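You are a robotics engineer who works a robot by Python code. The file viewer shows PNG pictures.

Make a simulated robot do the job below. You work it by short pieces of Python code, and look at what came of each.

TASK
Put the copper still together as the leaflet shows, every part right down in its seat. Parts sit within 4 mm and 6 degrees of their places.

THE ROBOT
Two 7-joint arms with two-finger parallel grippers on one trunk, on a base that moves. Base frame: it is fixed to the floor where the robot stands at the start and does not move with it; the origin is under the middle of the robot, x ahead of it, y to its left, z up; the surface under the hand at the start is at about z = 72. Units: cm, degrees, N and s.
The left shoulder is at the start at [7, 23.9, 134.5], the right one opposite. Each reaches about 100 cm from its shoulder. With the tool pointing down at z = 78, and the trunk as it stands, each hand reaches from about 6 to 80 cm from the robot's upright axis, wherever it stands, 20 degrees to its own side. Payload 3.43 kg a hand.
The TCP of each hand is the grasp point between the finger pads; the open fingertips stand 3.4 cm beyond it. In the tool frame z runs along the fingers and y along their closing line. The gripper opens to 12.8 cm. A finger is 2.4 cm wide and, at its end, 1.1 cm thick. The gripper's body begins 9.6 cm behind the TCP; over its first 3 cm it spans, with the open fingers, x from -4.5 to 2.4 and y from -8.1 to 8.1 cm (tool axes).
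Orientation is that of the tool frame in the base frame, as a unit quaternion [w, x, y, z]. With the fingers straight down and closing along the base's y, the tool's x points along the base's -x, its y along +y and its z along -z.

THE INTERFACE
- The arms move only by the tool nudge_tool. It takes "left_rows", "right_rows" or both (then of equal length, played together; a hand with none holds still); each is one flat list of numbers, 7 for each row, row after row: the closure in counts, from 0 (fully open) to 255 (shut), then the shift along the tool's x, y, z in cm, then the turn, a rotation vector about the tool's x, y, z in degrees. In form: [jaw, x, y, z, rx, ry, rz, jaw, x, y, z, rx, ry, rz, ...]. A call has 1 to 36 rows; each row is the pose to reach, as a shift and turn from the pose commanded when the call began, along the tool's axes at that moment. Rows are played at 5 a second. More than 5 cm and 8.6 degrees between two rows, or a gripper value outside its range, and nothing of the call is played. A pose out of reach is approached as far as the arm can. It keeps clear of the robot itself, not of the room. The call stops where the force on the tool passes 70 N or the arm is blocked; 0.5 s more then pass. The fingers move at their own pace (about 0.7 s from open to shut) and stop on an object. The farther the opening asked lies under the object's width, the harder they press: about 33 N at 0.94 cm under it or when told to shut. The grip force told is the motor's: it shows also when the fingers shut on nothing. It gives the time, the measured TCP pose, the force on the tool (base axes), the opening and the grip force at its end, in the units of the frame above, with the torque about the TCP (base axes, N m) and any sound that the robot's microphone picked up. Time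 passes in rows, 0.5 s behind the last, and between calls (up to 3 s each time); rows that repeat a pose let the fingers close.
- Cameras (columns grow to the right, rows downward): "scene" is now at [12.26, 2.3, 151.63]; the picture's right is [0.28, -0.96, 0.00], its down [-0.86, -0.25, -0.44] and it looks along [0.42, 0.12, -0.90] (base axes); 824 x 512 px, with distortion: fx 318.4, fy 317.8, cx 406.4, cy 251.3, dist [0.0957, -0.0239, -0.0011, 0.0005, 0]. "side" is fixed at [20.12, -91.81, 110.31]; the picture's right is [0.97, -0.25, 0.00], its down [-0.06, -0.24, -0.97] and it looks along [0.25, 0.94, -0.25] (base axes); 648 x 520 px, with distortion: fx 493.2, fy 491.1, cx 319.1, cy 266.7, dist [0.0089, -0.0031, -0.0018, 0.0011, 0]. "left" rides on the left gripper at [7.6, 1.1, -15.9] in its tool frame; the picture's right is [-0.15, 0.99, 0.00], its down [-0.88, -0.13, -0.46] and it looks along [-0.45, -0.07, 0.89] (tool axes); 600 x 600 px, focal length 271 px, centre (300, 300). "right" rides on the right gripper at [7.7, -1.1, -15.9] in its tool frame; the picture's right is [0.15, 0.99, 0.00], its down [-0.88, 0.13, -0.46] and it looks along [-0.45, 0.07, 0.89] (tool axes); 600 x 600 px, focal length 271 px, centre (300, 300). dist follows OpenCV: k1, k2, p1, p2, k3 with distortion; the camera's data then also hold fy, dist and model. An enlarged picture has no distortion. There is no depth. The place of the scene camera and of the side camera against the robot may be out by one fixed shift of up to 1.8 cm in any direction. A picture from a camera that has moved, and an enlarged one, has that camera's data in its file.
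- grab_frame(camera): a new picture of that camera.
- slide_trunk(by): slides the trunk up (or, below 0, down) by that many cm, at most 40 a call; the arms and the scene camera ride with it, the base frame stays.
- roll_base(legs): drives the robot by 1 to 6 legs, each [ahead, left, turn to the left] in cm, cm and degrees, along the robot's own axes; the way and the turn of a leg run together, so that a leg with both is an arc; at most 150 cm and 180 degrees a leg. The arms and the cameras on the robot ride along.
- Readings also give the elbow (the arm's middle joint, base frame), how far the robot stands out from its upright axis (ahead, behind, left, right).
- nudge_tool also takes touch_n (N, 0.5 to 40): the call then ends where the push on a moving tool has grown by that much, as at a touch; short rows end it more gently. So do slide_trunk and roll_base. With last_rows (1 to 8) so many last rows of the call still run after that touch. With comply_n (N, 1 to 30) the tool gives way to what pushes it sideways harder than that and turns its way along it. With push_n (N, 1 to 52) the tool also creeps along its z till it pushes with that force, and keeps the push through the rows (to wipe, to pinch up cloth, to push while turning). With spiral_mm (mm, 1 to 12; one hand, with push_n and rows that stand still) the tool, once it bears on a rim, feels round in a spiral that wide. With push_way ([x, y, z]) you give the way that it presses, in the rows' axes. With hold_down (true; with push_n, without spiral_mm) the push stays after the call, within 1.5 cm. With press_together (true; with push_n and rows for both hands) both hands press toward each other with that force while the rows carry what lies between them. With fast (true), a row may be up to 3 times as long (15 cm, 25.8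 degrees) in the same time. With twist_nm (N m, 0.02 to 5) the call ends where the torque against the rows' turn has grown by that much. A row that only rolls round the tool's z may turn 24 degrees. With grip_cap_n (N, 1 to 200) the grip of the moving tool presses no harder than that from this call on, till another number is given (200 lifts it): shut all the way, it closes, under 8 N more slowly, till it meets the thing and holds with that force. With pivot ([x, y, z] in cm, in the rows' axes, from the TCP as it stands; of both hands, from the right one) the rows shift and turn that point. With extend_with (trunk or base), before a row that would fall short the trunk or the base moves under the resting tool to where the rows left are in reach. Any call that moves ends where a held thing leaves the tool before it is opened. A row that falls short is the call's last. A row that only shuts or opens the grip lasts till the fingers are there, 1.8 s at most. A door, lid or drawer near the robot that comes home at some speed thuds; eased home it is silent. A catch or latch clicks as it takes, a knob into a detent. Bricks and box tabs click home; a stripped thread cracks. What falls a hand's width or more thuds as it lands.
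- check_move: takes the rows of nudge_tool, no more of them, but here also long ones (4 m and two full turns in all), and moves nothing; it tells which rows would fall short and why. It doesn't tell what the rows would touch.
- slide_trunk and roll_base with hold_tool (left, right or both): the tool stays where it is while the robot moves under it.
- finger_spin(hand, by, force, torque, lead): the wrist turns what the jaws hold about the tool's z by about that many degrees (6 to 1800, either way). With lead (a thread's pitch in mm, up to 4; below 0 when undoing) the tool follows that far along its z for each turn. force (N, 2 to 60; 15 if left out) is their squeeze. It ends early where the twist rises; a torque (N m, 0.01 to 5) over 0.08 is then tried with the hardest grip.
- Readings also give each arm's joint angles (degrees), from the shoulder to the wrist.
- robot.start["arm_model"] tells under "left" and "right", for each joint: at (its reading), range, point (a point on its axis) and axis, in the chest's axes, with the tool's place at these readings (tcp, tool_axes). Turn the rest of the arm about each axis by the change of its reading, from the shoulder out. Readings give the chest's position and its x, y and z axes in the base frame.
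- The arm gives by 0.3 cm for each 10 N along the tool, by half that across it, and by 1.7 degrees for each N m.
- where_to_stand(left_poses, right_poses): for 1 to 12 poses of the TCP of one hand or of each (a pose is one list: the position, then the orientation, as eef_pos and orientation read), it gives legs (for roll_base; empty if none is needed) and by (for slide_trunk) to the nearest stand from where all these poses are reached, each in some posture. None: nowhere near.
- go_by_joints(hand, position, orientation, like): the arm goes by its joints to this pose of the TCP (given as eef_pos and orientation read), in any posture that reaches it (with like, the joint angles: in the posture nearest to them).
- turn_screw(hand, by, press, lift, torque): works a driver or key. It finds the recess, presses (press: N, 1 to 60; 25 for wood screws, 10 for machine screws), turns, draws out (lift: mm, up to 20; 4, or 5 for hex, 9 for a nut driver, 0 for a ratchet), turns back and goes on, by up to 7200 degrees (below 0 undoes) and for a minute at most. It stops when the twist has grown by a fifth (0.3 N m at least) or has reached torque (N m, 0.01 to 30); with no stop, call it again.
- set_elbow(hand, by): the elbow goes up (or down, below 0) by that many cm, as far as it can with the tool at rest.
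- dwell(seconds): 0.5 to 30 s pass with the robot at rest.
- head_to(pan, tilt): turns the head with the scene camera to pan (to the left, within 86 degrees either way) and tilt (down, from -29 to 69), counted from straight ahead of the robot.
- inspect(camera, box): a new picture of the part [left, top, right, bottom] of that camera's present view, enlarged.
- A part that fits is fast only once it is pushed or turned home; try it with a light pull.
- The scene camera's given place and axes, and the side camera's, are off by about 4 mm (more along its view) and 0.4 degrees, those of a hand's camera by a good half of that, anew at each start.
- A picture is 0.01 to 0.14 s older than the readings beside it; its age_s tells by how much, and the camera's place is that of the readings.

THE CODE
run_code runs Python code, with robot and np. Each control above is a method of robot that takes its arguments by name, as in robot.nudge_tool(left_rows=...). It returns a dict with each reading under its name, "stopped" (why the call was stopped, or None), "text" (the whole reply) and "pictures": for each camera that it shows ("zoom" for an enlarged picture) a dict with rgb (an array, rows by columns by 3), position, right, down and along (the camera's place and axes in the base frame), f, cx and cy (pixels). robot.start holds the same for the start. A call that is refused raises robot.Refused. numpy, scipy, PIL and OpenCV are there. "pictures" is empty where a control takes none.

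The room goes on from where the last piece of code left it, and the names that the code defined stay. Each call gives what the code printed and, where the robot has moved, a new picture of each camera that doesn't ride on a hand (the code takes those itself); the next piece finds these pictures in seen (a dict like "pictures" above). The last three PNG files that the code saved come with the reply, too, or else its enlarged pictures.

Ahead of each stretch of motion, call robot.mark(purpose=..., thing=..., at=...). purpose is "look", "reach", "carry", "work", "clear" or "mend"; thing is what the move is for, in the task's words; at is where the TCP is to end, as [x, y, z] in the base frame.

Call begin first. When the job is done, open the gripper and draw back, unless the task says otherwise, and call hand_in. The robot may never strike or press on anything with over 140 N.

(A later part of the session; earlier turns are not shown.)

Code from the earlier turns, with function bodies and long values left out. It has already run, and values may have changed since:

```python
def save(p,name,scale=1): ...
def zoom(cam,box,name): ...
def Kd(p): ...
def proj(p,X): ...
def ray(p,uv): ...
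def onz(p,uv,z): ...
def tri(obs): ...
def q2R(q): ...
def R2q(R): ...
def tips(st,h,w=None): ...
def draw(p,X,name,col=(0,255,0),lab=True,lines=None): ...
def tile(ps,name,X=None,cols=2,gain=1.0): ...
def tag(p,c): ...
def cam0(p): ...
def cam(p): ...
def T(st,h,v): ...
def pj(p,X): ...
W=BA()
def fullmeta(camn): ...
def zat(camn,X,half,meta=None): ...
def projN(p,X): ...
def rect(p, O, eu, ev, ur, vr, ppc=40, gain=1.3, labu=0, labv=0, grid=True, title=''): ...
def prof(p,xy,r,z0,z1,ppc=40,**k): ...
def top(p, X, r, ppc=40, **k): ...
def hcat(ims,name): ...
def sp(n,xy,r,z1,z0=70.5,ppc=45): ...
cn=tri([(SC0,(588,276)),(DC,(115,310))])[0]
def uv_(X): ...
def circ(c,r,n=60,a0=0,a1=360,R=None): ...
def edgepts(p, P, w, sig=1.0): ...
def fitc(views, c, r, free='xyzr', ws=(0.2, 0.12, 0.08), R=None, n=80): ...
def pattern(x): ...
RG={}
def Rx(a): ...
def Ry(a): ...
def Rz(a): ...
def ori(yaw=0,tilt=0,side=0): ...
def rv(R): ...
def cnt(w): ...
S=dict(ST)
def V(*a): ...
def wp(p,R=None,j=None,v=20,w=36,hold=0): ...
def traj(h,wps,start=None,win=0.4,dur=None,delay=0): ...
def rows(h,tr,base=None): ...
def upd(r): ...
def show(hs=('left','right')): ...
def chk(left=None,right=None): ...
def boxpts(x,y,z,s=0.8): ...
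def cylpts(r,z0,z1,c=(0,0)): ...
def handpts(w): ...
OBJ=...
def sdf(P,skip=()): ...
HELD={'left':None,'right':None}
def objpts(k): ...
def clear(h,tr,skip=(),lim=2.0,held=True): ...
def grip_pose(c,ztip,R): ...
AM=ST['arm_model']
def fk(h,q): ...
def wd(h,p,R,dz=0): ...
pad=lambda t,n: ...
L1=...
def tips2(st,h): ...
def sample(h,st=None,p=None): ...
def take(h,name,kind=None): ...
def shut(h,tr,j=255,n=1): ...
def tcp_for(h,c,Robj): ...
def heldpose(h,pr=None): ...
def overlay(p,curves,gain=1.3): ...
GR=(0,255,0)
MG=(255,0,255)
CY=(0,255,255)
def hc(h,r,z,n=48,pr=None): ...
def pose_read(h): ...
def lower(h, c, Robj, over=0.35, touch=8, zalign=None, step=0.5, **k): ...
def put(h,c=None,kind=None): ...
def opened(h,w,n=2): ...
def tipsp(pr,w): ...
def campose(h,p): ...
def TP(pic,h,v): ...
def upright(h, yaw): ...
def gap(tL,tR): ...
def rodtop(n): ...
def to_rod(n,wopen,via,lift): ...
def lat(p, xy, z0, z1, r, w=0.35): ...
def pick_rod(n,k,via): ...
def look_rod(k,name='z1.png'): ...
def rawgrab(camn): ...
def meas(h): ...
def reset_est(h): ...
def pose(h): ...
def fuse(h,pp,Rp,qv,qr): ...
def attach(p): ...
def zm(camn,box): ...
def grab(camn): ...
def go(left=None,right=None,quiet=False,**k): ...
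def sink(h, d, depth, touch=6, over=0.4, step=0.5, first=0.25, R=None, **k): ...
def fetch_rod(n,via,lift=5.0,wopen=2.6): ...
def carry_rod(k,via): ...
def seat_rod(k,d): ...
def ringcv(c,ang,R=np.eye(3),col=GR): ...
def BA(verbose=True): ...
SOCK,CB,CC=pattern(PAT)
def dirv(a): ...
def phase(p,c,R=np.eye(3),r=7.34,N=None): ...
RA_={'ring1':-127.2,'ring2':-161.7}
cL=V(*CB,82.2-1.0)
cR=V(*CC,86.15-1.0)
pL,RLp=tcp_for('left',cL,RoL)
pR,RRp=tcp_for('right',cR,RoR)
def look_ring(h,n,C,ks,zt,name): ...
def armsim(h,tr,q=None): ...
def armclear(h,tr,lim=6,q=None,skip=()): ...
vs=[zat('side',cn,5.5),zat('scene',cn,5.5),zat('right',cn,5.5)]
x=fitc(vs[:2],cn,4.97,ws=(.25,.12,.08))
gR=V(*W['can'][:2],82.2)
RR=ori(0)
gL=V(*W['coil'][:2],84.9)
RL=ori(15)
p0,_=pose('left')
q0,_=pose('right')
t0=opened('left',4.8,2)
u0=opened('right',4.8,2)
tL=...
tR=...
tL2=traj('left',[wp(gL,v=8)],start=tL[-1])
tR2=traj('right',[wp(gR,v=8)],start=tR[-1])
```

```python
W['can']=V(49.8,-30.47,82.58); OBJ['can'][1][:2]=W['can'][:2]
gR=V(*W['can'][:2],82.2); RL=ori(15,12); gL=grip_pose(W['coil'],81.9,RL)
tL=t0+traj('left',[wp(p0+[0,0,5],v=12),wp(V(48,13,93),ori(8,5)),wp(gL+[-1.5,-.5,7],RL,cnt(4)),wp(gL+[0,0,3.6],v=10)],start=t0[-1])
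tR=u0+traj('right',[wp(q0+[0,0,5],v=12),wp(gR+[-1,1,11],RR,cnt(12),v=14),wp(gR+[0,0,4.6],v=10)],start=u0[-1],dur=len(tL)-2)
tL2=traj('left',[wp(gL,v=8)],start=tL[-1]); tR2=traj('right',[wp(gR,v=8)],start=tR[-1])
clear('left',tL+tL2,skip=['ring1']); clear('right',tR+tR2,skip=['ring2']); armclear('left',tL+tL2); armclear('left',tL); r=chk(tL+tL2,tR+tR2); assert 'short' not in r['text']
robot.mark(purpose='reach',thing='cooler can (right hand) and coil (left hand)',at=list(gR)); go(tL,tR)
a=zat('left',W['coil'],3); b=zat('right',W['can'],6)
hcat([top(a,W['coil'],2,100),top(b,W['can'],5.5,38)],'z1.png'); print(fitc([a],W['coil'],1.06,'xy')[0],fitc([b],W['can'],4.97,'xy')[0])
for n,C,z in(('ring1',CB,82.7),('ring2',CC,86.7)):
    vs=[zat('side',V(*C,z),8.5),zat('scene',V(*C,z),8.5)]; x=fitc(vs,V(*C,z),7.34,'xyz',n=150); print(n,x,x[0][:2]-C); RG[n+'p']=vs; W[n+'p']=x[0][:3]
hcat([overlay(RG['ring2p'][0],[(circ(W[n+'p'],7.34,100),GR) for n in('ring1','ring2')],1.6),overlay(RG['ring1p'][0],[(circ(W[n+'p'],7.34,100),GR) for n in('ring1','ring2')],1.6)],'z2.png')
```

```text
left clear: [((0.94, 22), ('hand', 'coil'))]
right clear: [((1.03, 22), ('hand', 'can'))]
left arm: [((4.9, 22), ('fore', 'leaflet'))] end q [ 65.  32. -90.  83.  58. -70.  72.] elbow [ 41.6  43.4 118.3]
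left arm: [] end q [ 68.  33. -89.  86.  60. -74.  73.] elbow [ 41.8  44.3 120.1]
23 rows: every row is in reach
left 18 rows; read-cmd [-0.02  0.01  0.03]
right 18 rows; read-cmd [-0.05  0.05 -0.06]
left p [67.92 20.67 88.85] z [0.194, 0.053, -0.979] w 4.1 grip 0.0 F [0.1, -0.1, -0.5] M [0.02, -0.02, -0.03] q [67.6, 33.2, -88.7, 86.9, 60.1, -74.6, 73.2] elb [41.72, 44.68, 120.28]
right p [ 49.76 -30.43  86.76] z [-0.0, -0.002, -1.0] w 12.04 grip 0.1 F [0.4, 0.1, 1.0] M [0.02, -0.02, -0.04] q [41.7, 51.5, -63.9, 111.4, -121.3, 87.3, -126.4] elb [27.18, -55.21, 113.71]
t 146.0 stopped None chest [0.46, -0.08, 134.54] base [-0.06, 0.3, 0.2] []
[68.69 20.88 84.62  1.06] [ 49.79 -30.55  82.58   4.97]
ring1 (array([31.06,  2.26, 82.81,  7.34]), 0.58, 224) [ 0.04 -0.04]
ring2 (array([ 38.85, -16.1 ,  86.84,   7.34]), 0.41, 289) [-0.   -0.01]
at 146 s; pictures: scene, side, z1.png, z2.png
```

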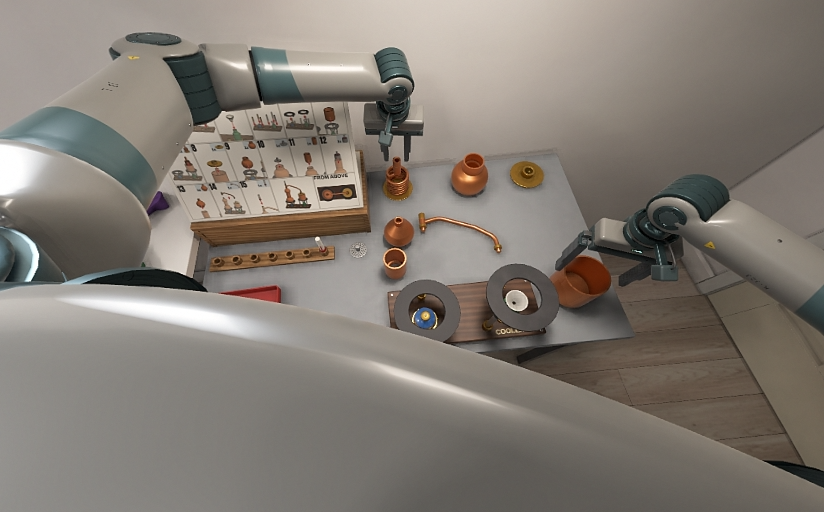

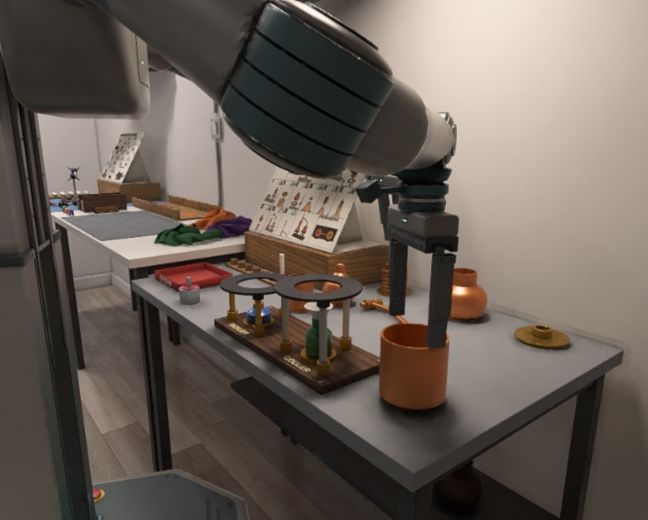

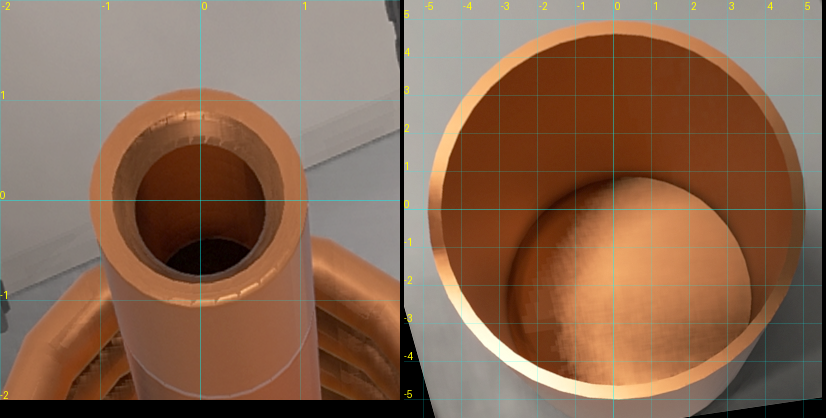

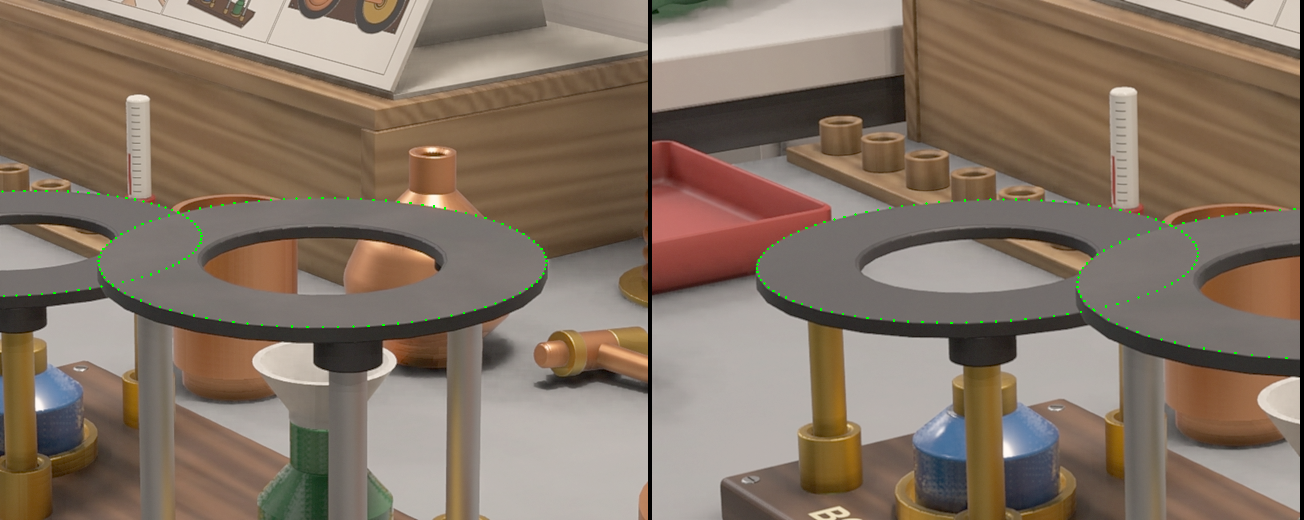

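```python
W['coil'][:2]=(68.67,20.87); OBJ['coil'][1][:2]=W['coil'][:2]; OBJ['can'][1][:2]=(49.8,-30.52)
OBJ['ring1'][1][2]=81.3; OBJ['ring2'][1][2]=85.3
gL=grip_pose(W['coil'],81.9,RL); gR=V(49.8,-30.52,82.2)
tL=traj('left',[wp(gL,RL,cnt(3.4),v=8)]); tR=traj('right',[wp(gR,RR,cnt(11.4),v=8)],dur=len(tL))
robot.mark(purpose='reach',thing='cooler can and coil',at=list(gR)); go(shut('left',tL,n=2),shut('right',tR,n=2))
take('left','coil'); take('right','can')
assert 1.7<S['left_gripper_width']<2.2 and 9.5<S['right_gripper_width']<10.1
for h in HELD: HELD[h]['p'][1]=0
cR=V(*CC,85.8); pR,RRp=tcp_for('right',cR,Rz(0)); p0,_=pose('left'); q0,_=pose('right')
tR=traj('right',[wp(q0+[0,0,15],v=14),wp(pR+[5,-6,4.6],RRp,v=15),wp(pR+[0,0,4.0],v=15),wp(pR+[0,0,1.8],v=8,hold=.2)])
tL=traj('left',[wp(p0+[-.5,-.5,7],v=10),wp(V(60,15,105),ori(5,12),v=14)],dur=len(tR))
clear('left',tL); clear('right',tR); armclear('left',tL); armclear('right',tR); print(min(wd('right',p,R) for p,R,j in tR)); r=chk(tL,tR); assert 'short' not in r['text']
robot.mark(purpose='carry',thing='cooler can onto its ring',at=list(pR)); go(tL,tR)
c,R=heldpose('right'); print(c-cR)
a=zat('right',c+[0,0,5],7.5); b=zat('side',c+[0,0,3],8); s_=zat('scene',c+[0,0,3],8)
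cv=[(hc('right',4.97,10.58,90),GR),(hc('right',4.97,1.0,90),GR),(hc('right',3.85,0,60),CY),(circ(W['ring2p'],7.34,90),MG),(circ(W['ring2p'],4.05,60),MG)]
hcat([overlay(a,cv),overlay(b,cv,1.6)],'z1.png'); overlay(s_,cv).save('z2.png'); prof(b,CC,8,83,92,60,gain=1.8).save('z3.png')
```

```text
left 7 rows; read-cmd [ 0.04 -0.1  -0.01]
right 7 rows; read-cmd [0.02 0.02 0.06]
left p [68.01 20.63 85.22] z [0.203, 0.053, -0.978] w 2.14 grip 33.4 F [0.0, 0.1, 0.5] M [-0.04, -0.01, 0.01] q [64.5, 32.1, -89.0, 83.9, 57.1, -71.2, 72.9] elb [41.21, 43.64, 117.99]
right p [ 49.81 -30.51  82.23] z [0.001, 0.002, -1.0] w 9.85 grip 33.0 F [0.1, 0.9, 0.5] M [-0.02, -0.02, -0.02] q [38.9, 50.1, -65.5, 106.6, -124.5, 82.3, -128.1] elb [26.52, -54.78, 112.18]
t 148.1 stopped None chest [0.44, -0.07, 134.54] base [-0.06, 0.3, 0.2] []
coil in tool [ 2.09  0.07 13.07] w 2.14
can in tool [ 0.02 -0.03 10.23] w 9.85
left clear: [((0.18, 0), ('held', 'table'))]
right clear: [((0.39, 0), ('held', 'table')), ((0.8, 15), ('held', 'ring2'))]
left arm: [((5.0, 0), ('fore', 'leaflet'))] end q [ 78.  36. -84. 111.  69. -90.  79.] elbow [ 42.9  46.1 127.4]
right arm: [] end q [  48.   38.  -66.  137. -116.  109.  -93.] elbow [ 34.4 -48.2 111.7]
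35.01476789110463
16 rows: every row is in reach
left 16 rows; read-cmd [-0.12  0.1  -0.13]
right 16 rows; read-cmd [ 0.03 -0.02 -0.  ]
left p [ 59.91  15.08 104.9 ] z [0.209, 0.018, -0.978] w 2.14 grip 33.3 F [-0.7, 0.1, -2.2] M [-0.01, 0.03, -0.02] q [78.5, 36.0, -84.3, 112.2, 68.8, -90.4, 80.1] elb [42.92, 46.55, 127.49]
right p [ 38.88 -16.12  97.83] z [0.001, 0.003, -1.0] w 9.85 grip 32.6 F [1.1, 0.6, -2.0] M [-0.03, 0.02, 0.02] q [59.0, 40.8, -79.1, 137.7, -113.5, 99.9, -87.4] elb [36.78, -49.46, 117.23]
t 151.8 stopped None chest [0.55, -0.02, 134.43] base [-0.06, 0.3, 0.2] []
[0.02 0.   1.8 ]
at 152 s; pictures: scene, side, z1.png, z2.png, z3.png
```

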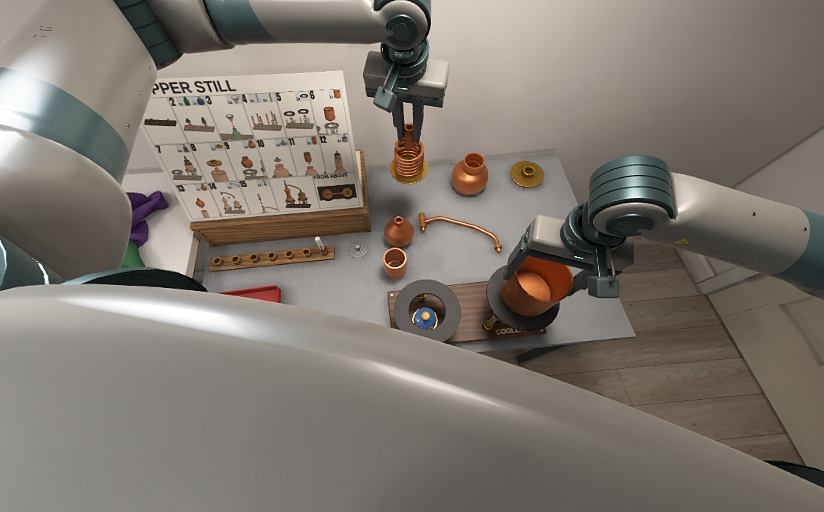

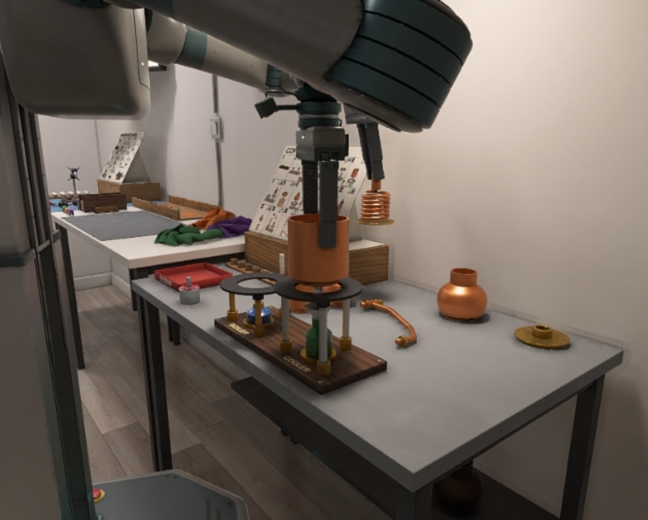

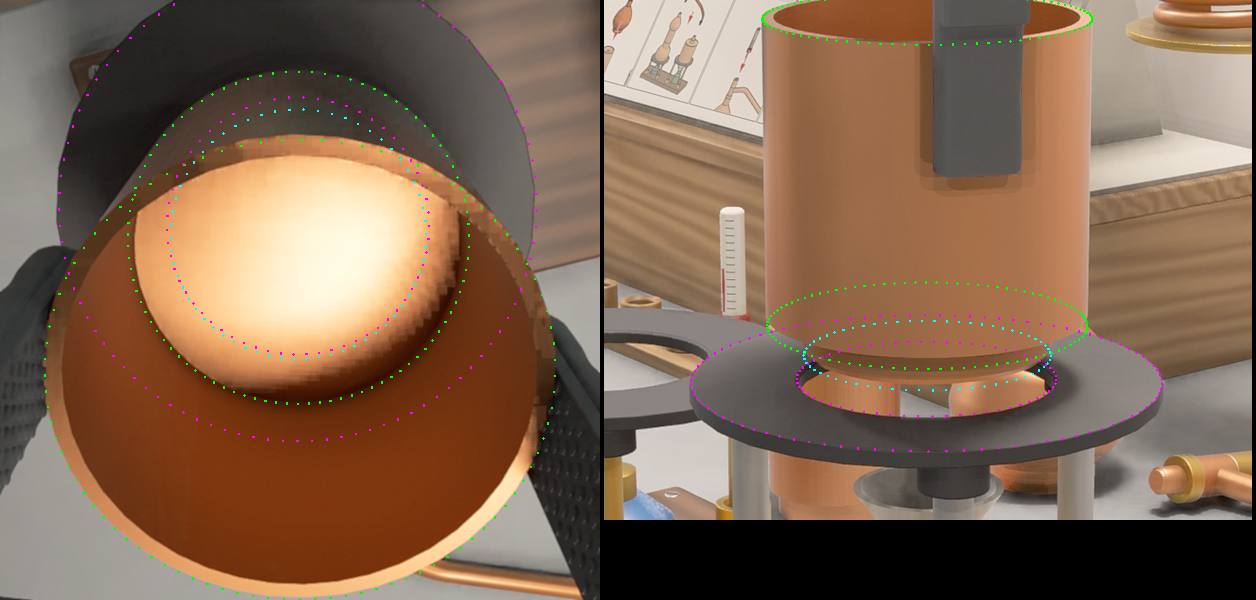

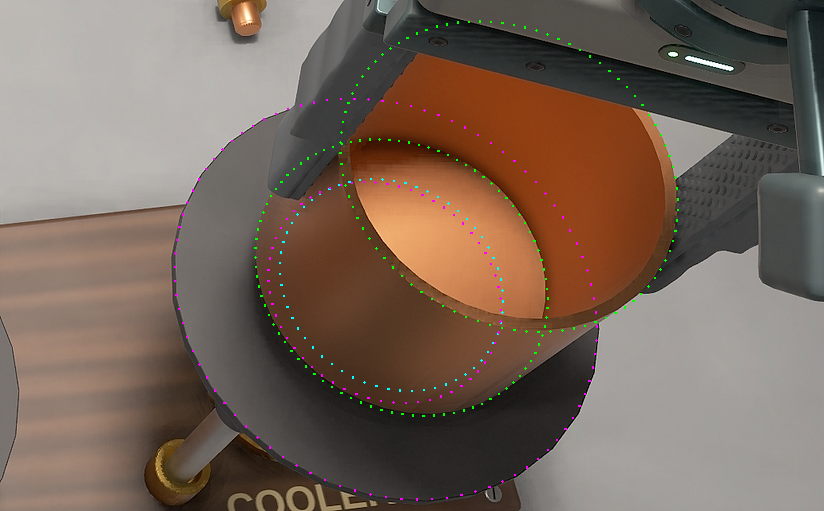

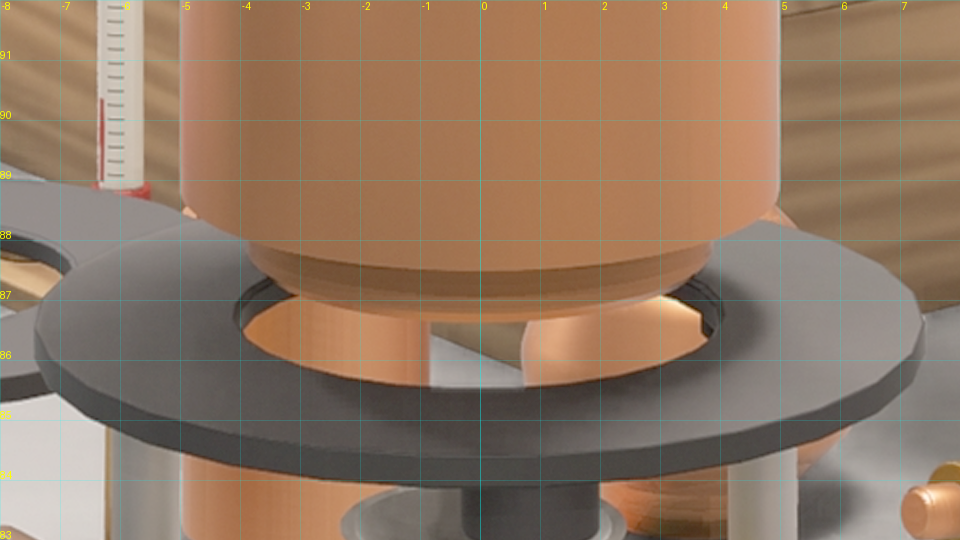

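```python
robot.mark(purpose='carry',thing='cooler can into its ring',at=list(pR))
r=sink('right',(-0.02,0.01),2.1,touch=8,over=0.6,first=0.4,step=0.45); print(heldpose('right')[0])
b=zat('side',V(*CC,90),9); prof(b,CC,8,83,98,45,gain=1.8).save('z3.png')
```

```text
right 6 rows; read-cmd [0.05 0.03 0.69]
right p [ 38.88 -16.1   95.82] z [0.001, 0.003, -1.0] w 9.85 grip 33.4 F [0.2, -0.2, -1.6] M [-0.01, -0.05, 0.02] q [57.0, 41.0, -80.6, 136.4, -116.7, 98.5, -88.8] elb [36.24, -49.55, 115.91]
t 153.7 stopped stopped in row 6 (right hand): the force on the tool changed by as much as was asked; the commanded pose now lies on the row's line, as far along as the tool got chest [0.57, -0.03, 134.41] base [-0.06, 0.3, 0.2] []
went down 2.01 of 2.1
[ 38.88 -16.07  85.59]
at 154 s; pictures: scene, side, z3.png
```

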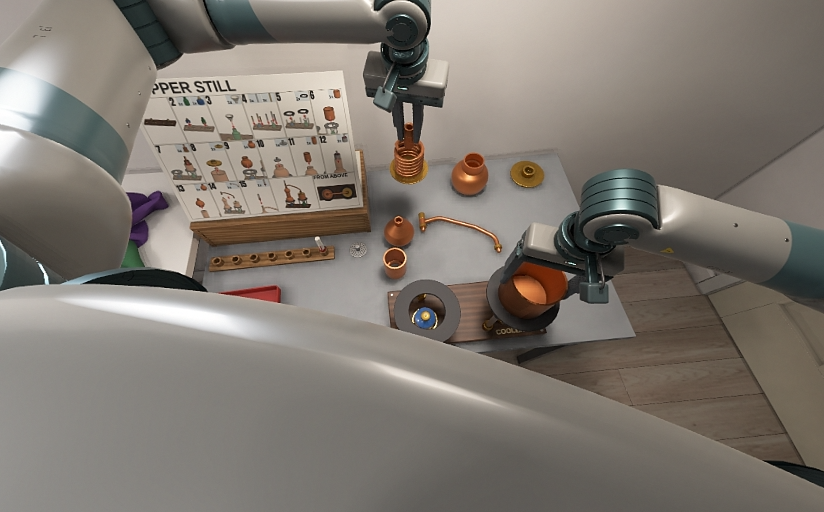

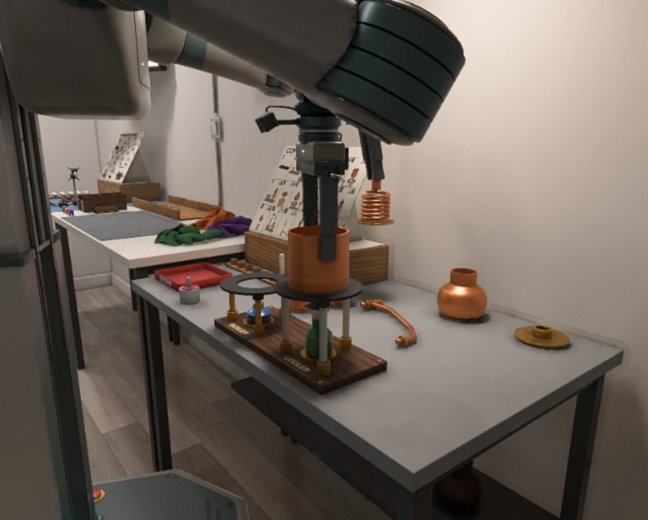

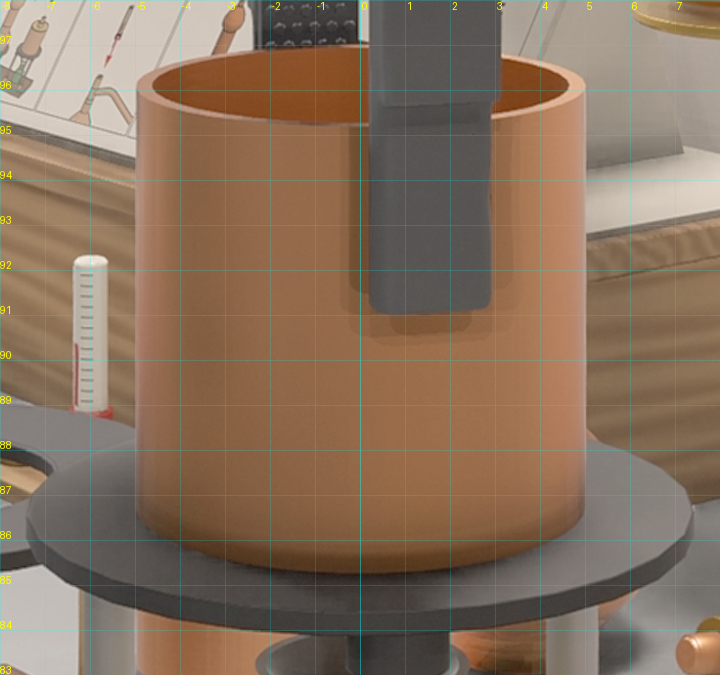

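```python
put('right',V(38.87,-16.08,85.58)); CCAN=V(38.86,-16.09); ZCAN=96.16
q0,_=pose('right'); u0=opened('right',11.6,2)
tR=u0+traj('right',[wp(q0+[.3,-.3,6.3],v=11),wp(V(50,-29,103),ori(3,10),cnt(8)),wp(V(68,-39,100),ori(8,28),cnt(6))],start=u0[-1])
cL=V(*CCAN,ZCAN); pL,RLp=tcp_for('left',cL,Rz(-30))
tL=traj('left',[wp(V(52,3,112),v=15),wp(pL+[2,2.5,3.2],RLp,v=15),wp(pL+[0,0,0.9],v=7,hold=.2)],delay=1.2)
clear('left',tL); clear('right',tR); sl=armclear('left',tL); sr=armclear('right',tR); print(min(wd('right',p,R) for p,R,j in tR),min(gap(tL,tR))); r=chk(tL,tR); assert 'short' not in r['text']
robot.mark(purpose='carry',thing='coil over the cooler can',at=list(pL)); go(tL,tR)
c,R=heldpose('left'); print(c-cL,R[:,2])
a=zat('left',c+[0,0,1],6.5); b=zat('side',c+[0,0,4],8)
cv=[(hc('left',4.5,0.3,90),GR),(hc('left',1.06,12.6,24),GR),(circ(cL,4.97,90),MG),(circ(cL,4.62,90),MG)]
hcat([overlay(a,cv),overlay(b,cv,1.3)],'z1.png'); prof(b,CCAN,6,94,108,55,gain=1.3).save('z3.png'); A1,B1=a,b
```

```text
left clear: [((0.93, 22), ('held', 'can'))]
right clear: [((0.67, 4), ('hand', 'can'))]
left arm: [] end q [  83.   -7.  -86.  117.   74. -101.  106.] elbow [ 48.9  15.2 129.3]
right arm: [] end q [  61.   59.  -71.  101. -121.   64. -144.] elbow [ 29.1 -59.5 123.4]
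34.41046303975624 19.8
24 rows: every row is in reach
left 24 rows; read-cmd [-0.02 -0.05 -0.09]
right 24 rows; read-cmd [ 0.06 -0.09 -0.19]
left p [ 38.17 -15.94 110.2 ] z [0.205, -0.052, -0.977] w 2.14 grip 32.4 F [0.1, 0.2, -1.6] M [-0.01, -0.02, -0.02] q [85.4, -7.3, -87.9, 117.1, 75.3, -98.5, 108.1] elb [48.91, 15.25, 131.12]
right p [ 68.05 -39.08  99.83] z [0.467, 0.065, -0.882] w 6.03 grip 0.0 F [-0.1, -0.8, 0.2] M [0.02, 0.03, -0.03] q [60.8, 59.7, -70.3, 101.9, -121.8, 63.8, -143.7] elb [28.43, -59.48, 123.47]
t 159.6 stopped None chest [0.5, -0.3, 134.27] base [-0.06, 0.3, 0.2] []
[0.01 0.   0.82] [-0. -0.  1.]
at 160 s; pictures: scene, side, z1.png, z3.png
```

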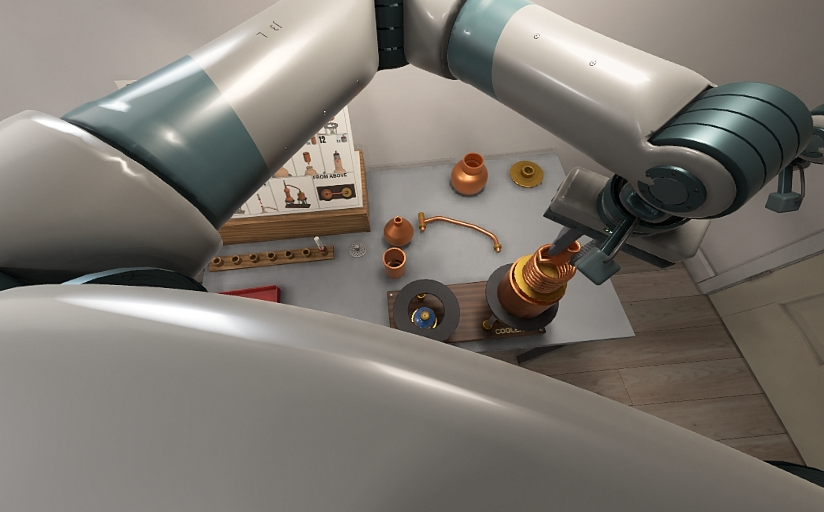

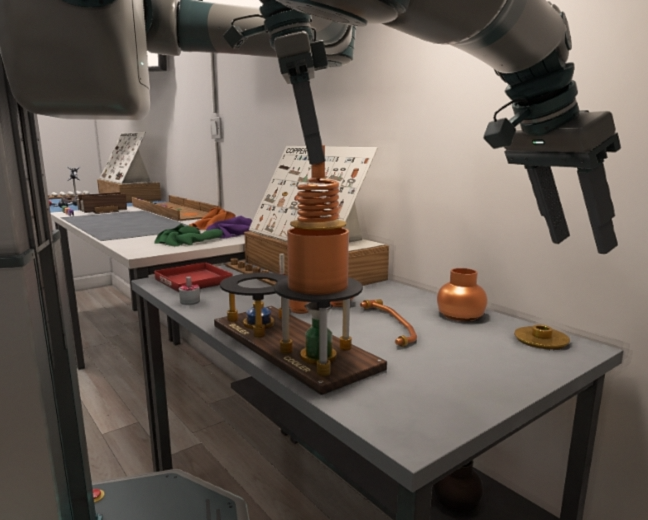

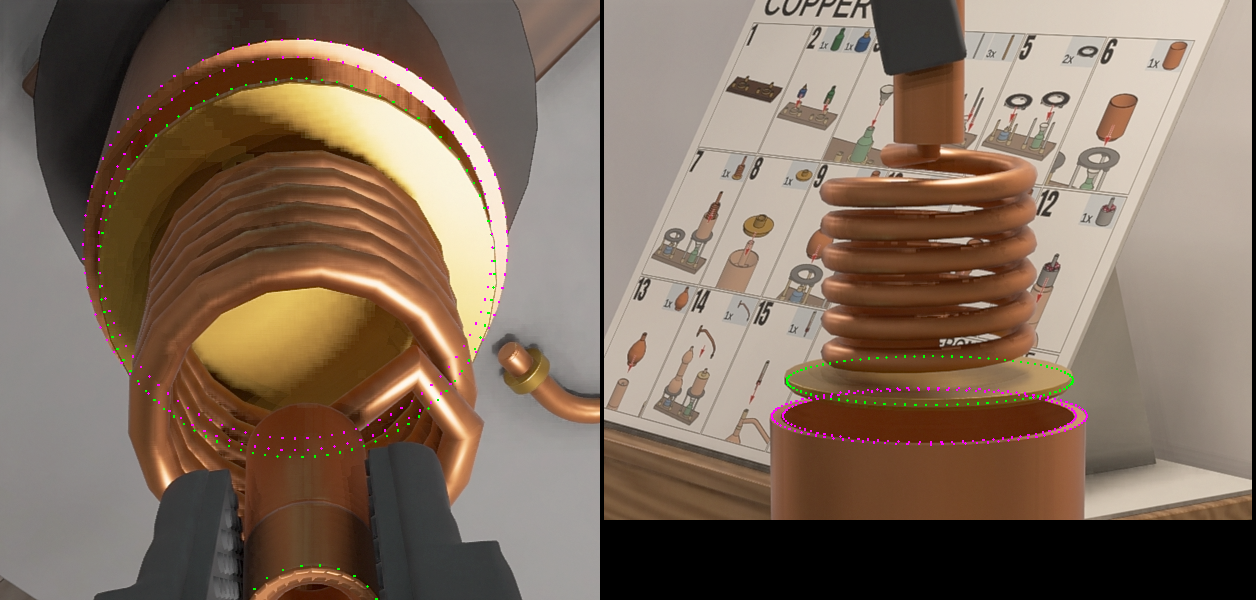

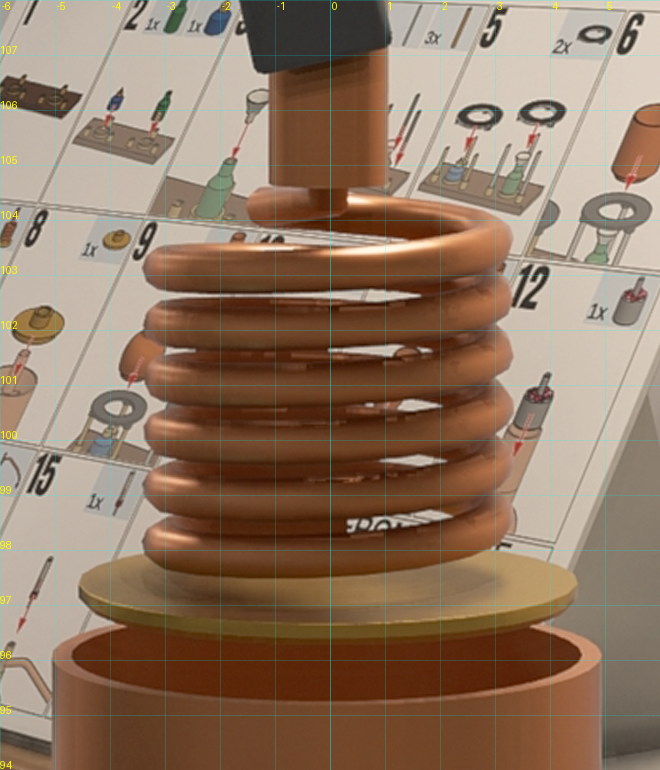

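```python
robot.mark(purpose='carry',thing='coil into the cooler can',at=list(pL-[0,0,9.2]))
r=sink('left',(-0.03,0.0),10.2,touch=8,over=1.0,first=0.4,step=0.5); print(heldpose('left')[0])
b=zat('side',V(*CC,96),9); prof(b,CC,8,90,104,45,gain=1.5).save('z3.png')
```

```text
left 23 rows; read-cmd [-0.11  0.05  1.33]
left p [ 38.02 -15.89 100.33] z [0.205, -0.055, -0.977] w 2.14 grip 33.0 F [0.0, -0.7, 0.8] M [-0.03, 0.01, 0.01] q [77.5, -6.5, -98.1, 114.9, 63.9, -92.9, 107.3] elb [48.09, 15.92, 124.9]
t 164.6 stopped stopped in row 23 (left hand): the force on the tool changed by as much as was asked; the commanded pose now lies on the row's line, as far along as the tool got chest [0.45, -0.27, 134.4] base [-0.06, 0.3, 0.2] []
went down 9.87 of 10.2
[ 38.73 -16.09  87.11]
at 165 s; pictures: scene, side, z3.png
```

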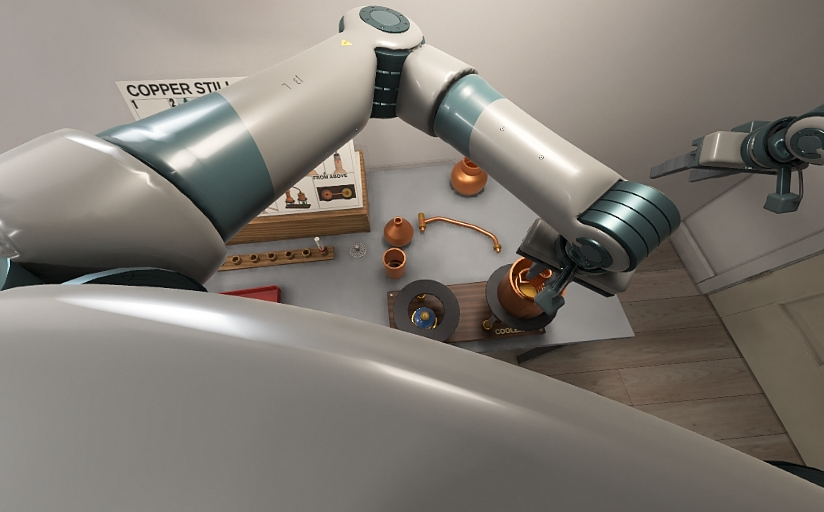

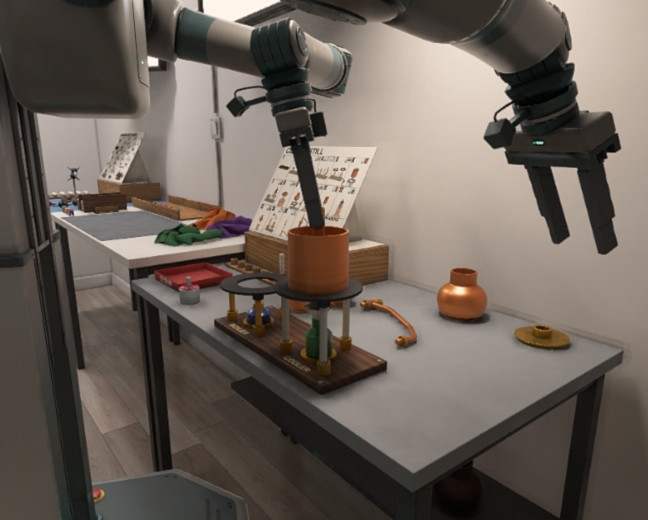

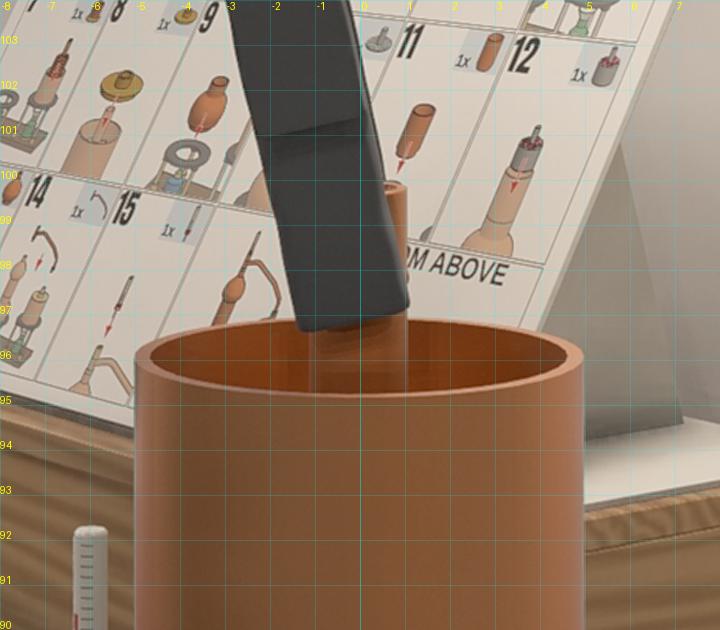

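```python
put('left',V(38.8,-16.09,87.15))
tag(L1,'left'); rect(L1,V(0,0,0),[0,-1,0],[1,0,0],(-120,60),(-100,40),4,grid=False).save('z1.png')
RR=ori(10,31); gR=grip_pose(W['lid'],73.85,RR); RL=ori(-8,20); gL=grip_pose(W['boiler'],80.3,RL)
p0,_=pose('left'); t0=opened('left',3.6,2)
tL=t0+traj('left',[wp(p0+[0,0,5.5],v=12),wp(V(50,-4,104),ori(-10,15),cnt(7.6)),wp(gL+[-2.5,1,7.5],RL),wp(gL+[-.3,0,3.4],v=10)],start=t0[-1])
tR=traj('right',[wp(V(76,-24,90),RR,cnt(5.4)),wp(gR+[-1.5,-.5,5],v=15),wp(gR+[-.3,0,2.2],v=8)],delay=1.0,dur=len(tL))
tL2=traj('left',[wp(gL,v=8)],start=tL[-1]); tR2=traj('right',[wp(gR,v=8)],start=tR[-1],dur=len(tL2))
clear('left',tL+tL2); clear('right',tR+tR2); armclear('left',tL+tL2,lim=10); armclear('right',tR+tR2,lim=10); print(wd('right',gR,RR),wd('left',gL,RL),min(gap(tL+tL2,tR+tR2))); r=chk(tL+tL2,tR+tR2)
```

```text
left clear: [((0.29, 24), ('hand', 'boiler')), ((0.62, 0), ('hand', 'can')), ((0.73, 0), ('hand', 'coil'))]
right clear: [((0.18, 24), ('hand', 'lid')), ((1.23, 24), ('hand', 'table'))]
left arm: [] end q [ 68.   8. -99.  59.  59. -57.  55.] elbow [ 46.7  26.  118.3]
right arm: [] end q [  55.   13.  -76.   42. -133.   40. -151.] elbow [ 42.3 -31.  110.6]
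73.89662129325913 69.92715978338109 5.9
25 rows: every row is in reach
at 165 s; pictures: scene, side, z1.png
```

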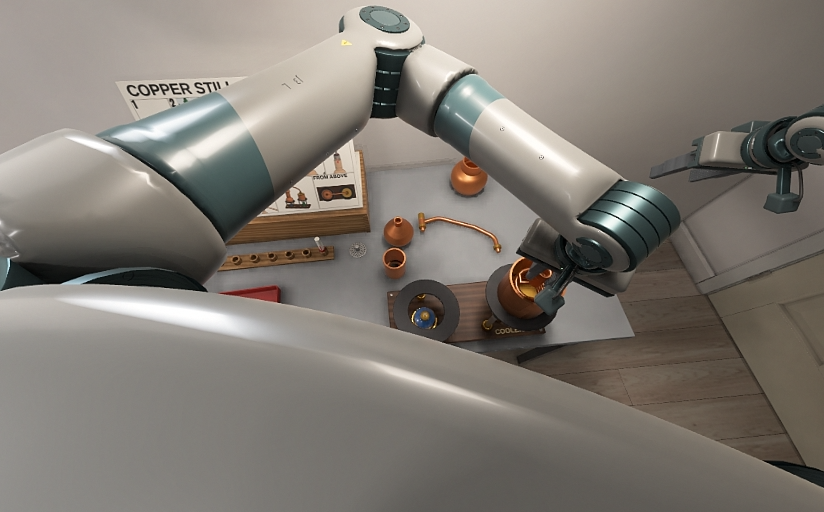

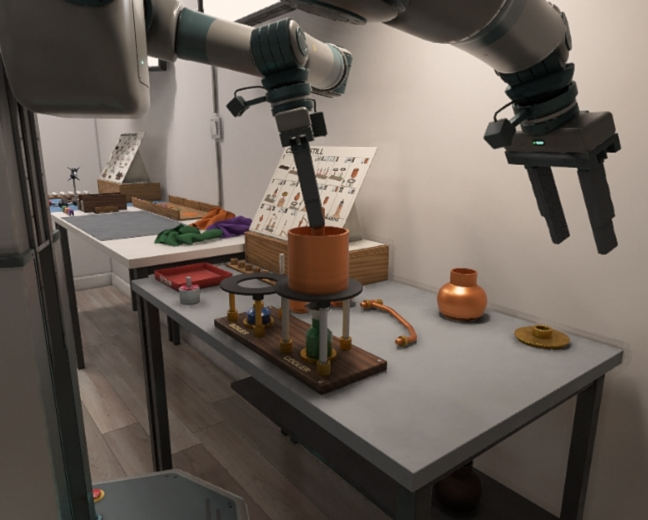

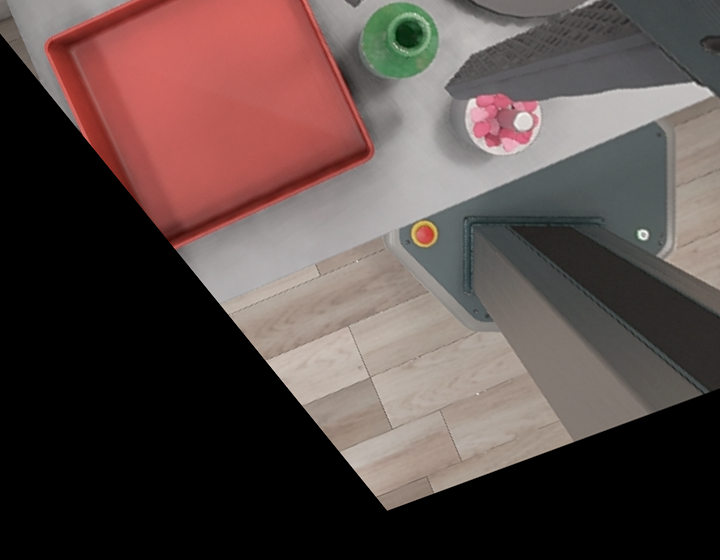

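```python
robot.mark(purpose='reach',thing='lid (right hand) and boiler (left hand)',at=list(gR)); go(tL,tR)
a=zat('left',W['boiler'],4.5); b=zat('right',W['lid']-[0,0,1],6); c=zat('side',W['lid'],7); d_=zat('side',W['boiler']-[0,0,3],8)
xb=fitc([a],W['boiler'],2.83,'xy',ws=(.2,.1,.06)); xl=fitc([b],W['lid'],1.77,'xy',ws=(.2,.1,.06)); xl2=fitc([b],V(*W['lid'][:2],73.05),4.95,'xy',ws=(.2,.1,.06)); print(xb,xl,xl2,W['boiler'],W['lid'])
cv=[(circ(W['boiler'],2.83,60),GR),(circ(W['lid'],1.77,40),GR),(circ(V(*W['lid'][:2],73.05),4.95,90),GR),(tipsp(pose('left'),S['left_gripper_width']),MG),(tipsp(pose('right'),S['right_gripper_width']),MG)]
hcat([overlay(a,cv),overlay(b,cv)],'z1.png'); hcat([overlay(d_,cv),overlay(c,cv)],'z2.png')
```

```text
left 20 rows; read-cmd [ 0.07 -0.17  0.05]
right 20 rows; read-cmd [ 0.   -0.03  0.11]
left p [74.8   0.84 86.94] z [0.334, -0.047, -0.941] w 7.52 grip 0.1 F [0.3, 0.8, 0.2] M [-0.04, 0.02, 0.0] q [71.4, 9.6, -98.2, 65.7, 59.6, -61.0, 58.5] elb [47.02, 27.78, 120.34]
right p [ 82.14 -16.09  79.05] z [0.507, 0.087, -0.858] w 5.39 grip 0.0 F [0.0, 0.0, 0.2] M [-0.02, 0.04, -0.01] q [56.0, 17.2, -76.7, 51.2, -135.4, 44.6, -145.3] elb [42.38, -33.56, 111.52]
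t 169.8 stopped None chest [0.6, -0.03, 134.33] base [-0.06, 0.3, 0.2] []
(array([76.14,  0.72, 82.43,  2.83]), 0.23, 78) (array([ 84.15, -15.9 ,  74.68,   1.77]), 0.53, 74) (array([ 84.14, -15.9 ,  73.05,   4.95]), 0.37, 71) [76.19  0.82 82.43] [ 84.16 -15.77  74.68]
at 170 s; pictures: scene, side, z1.png, z2.png
```

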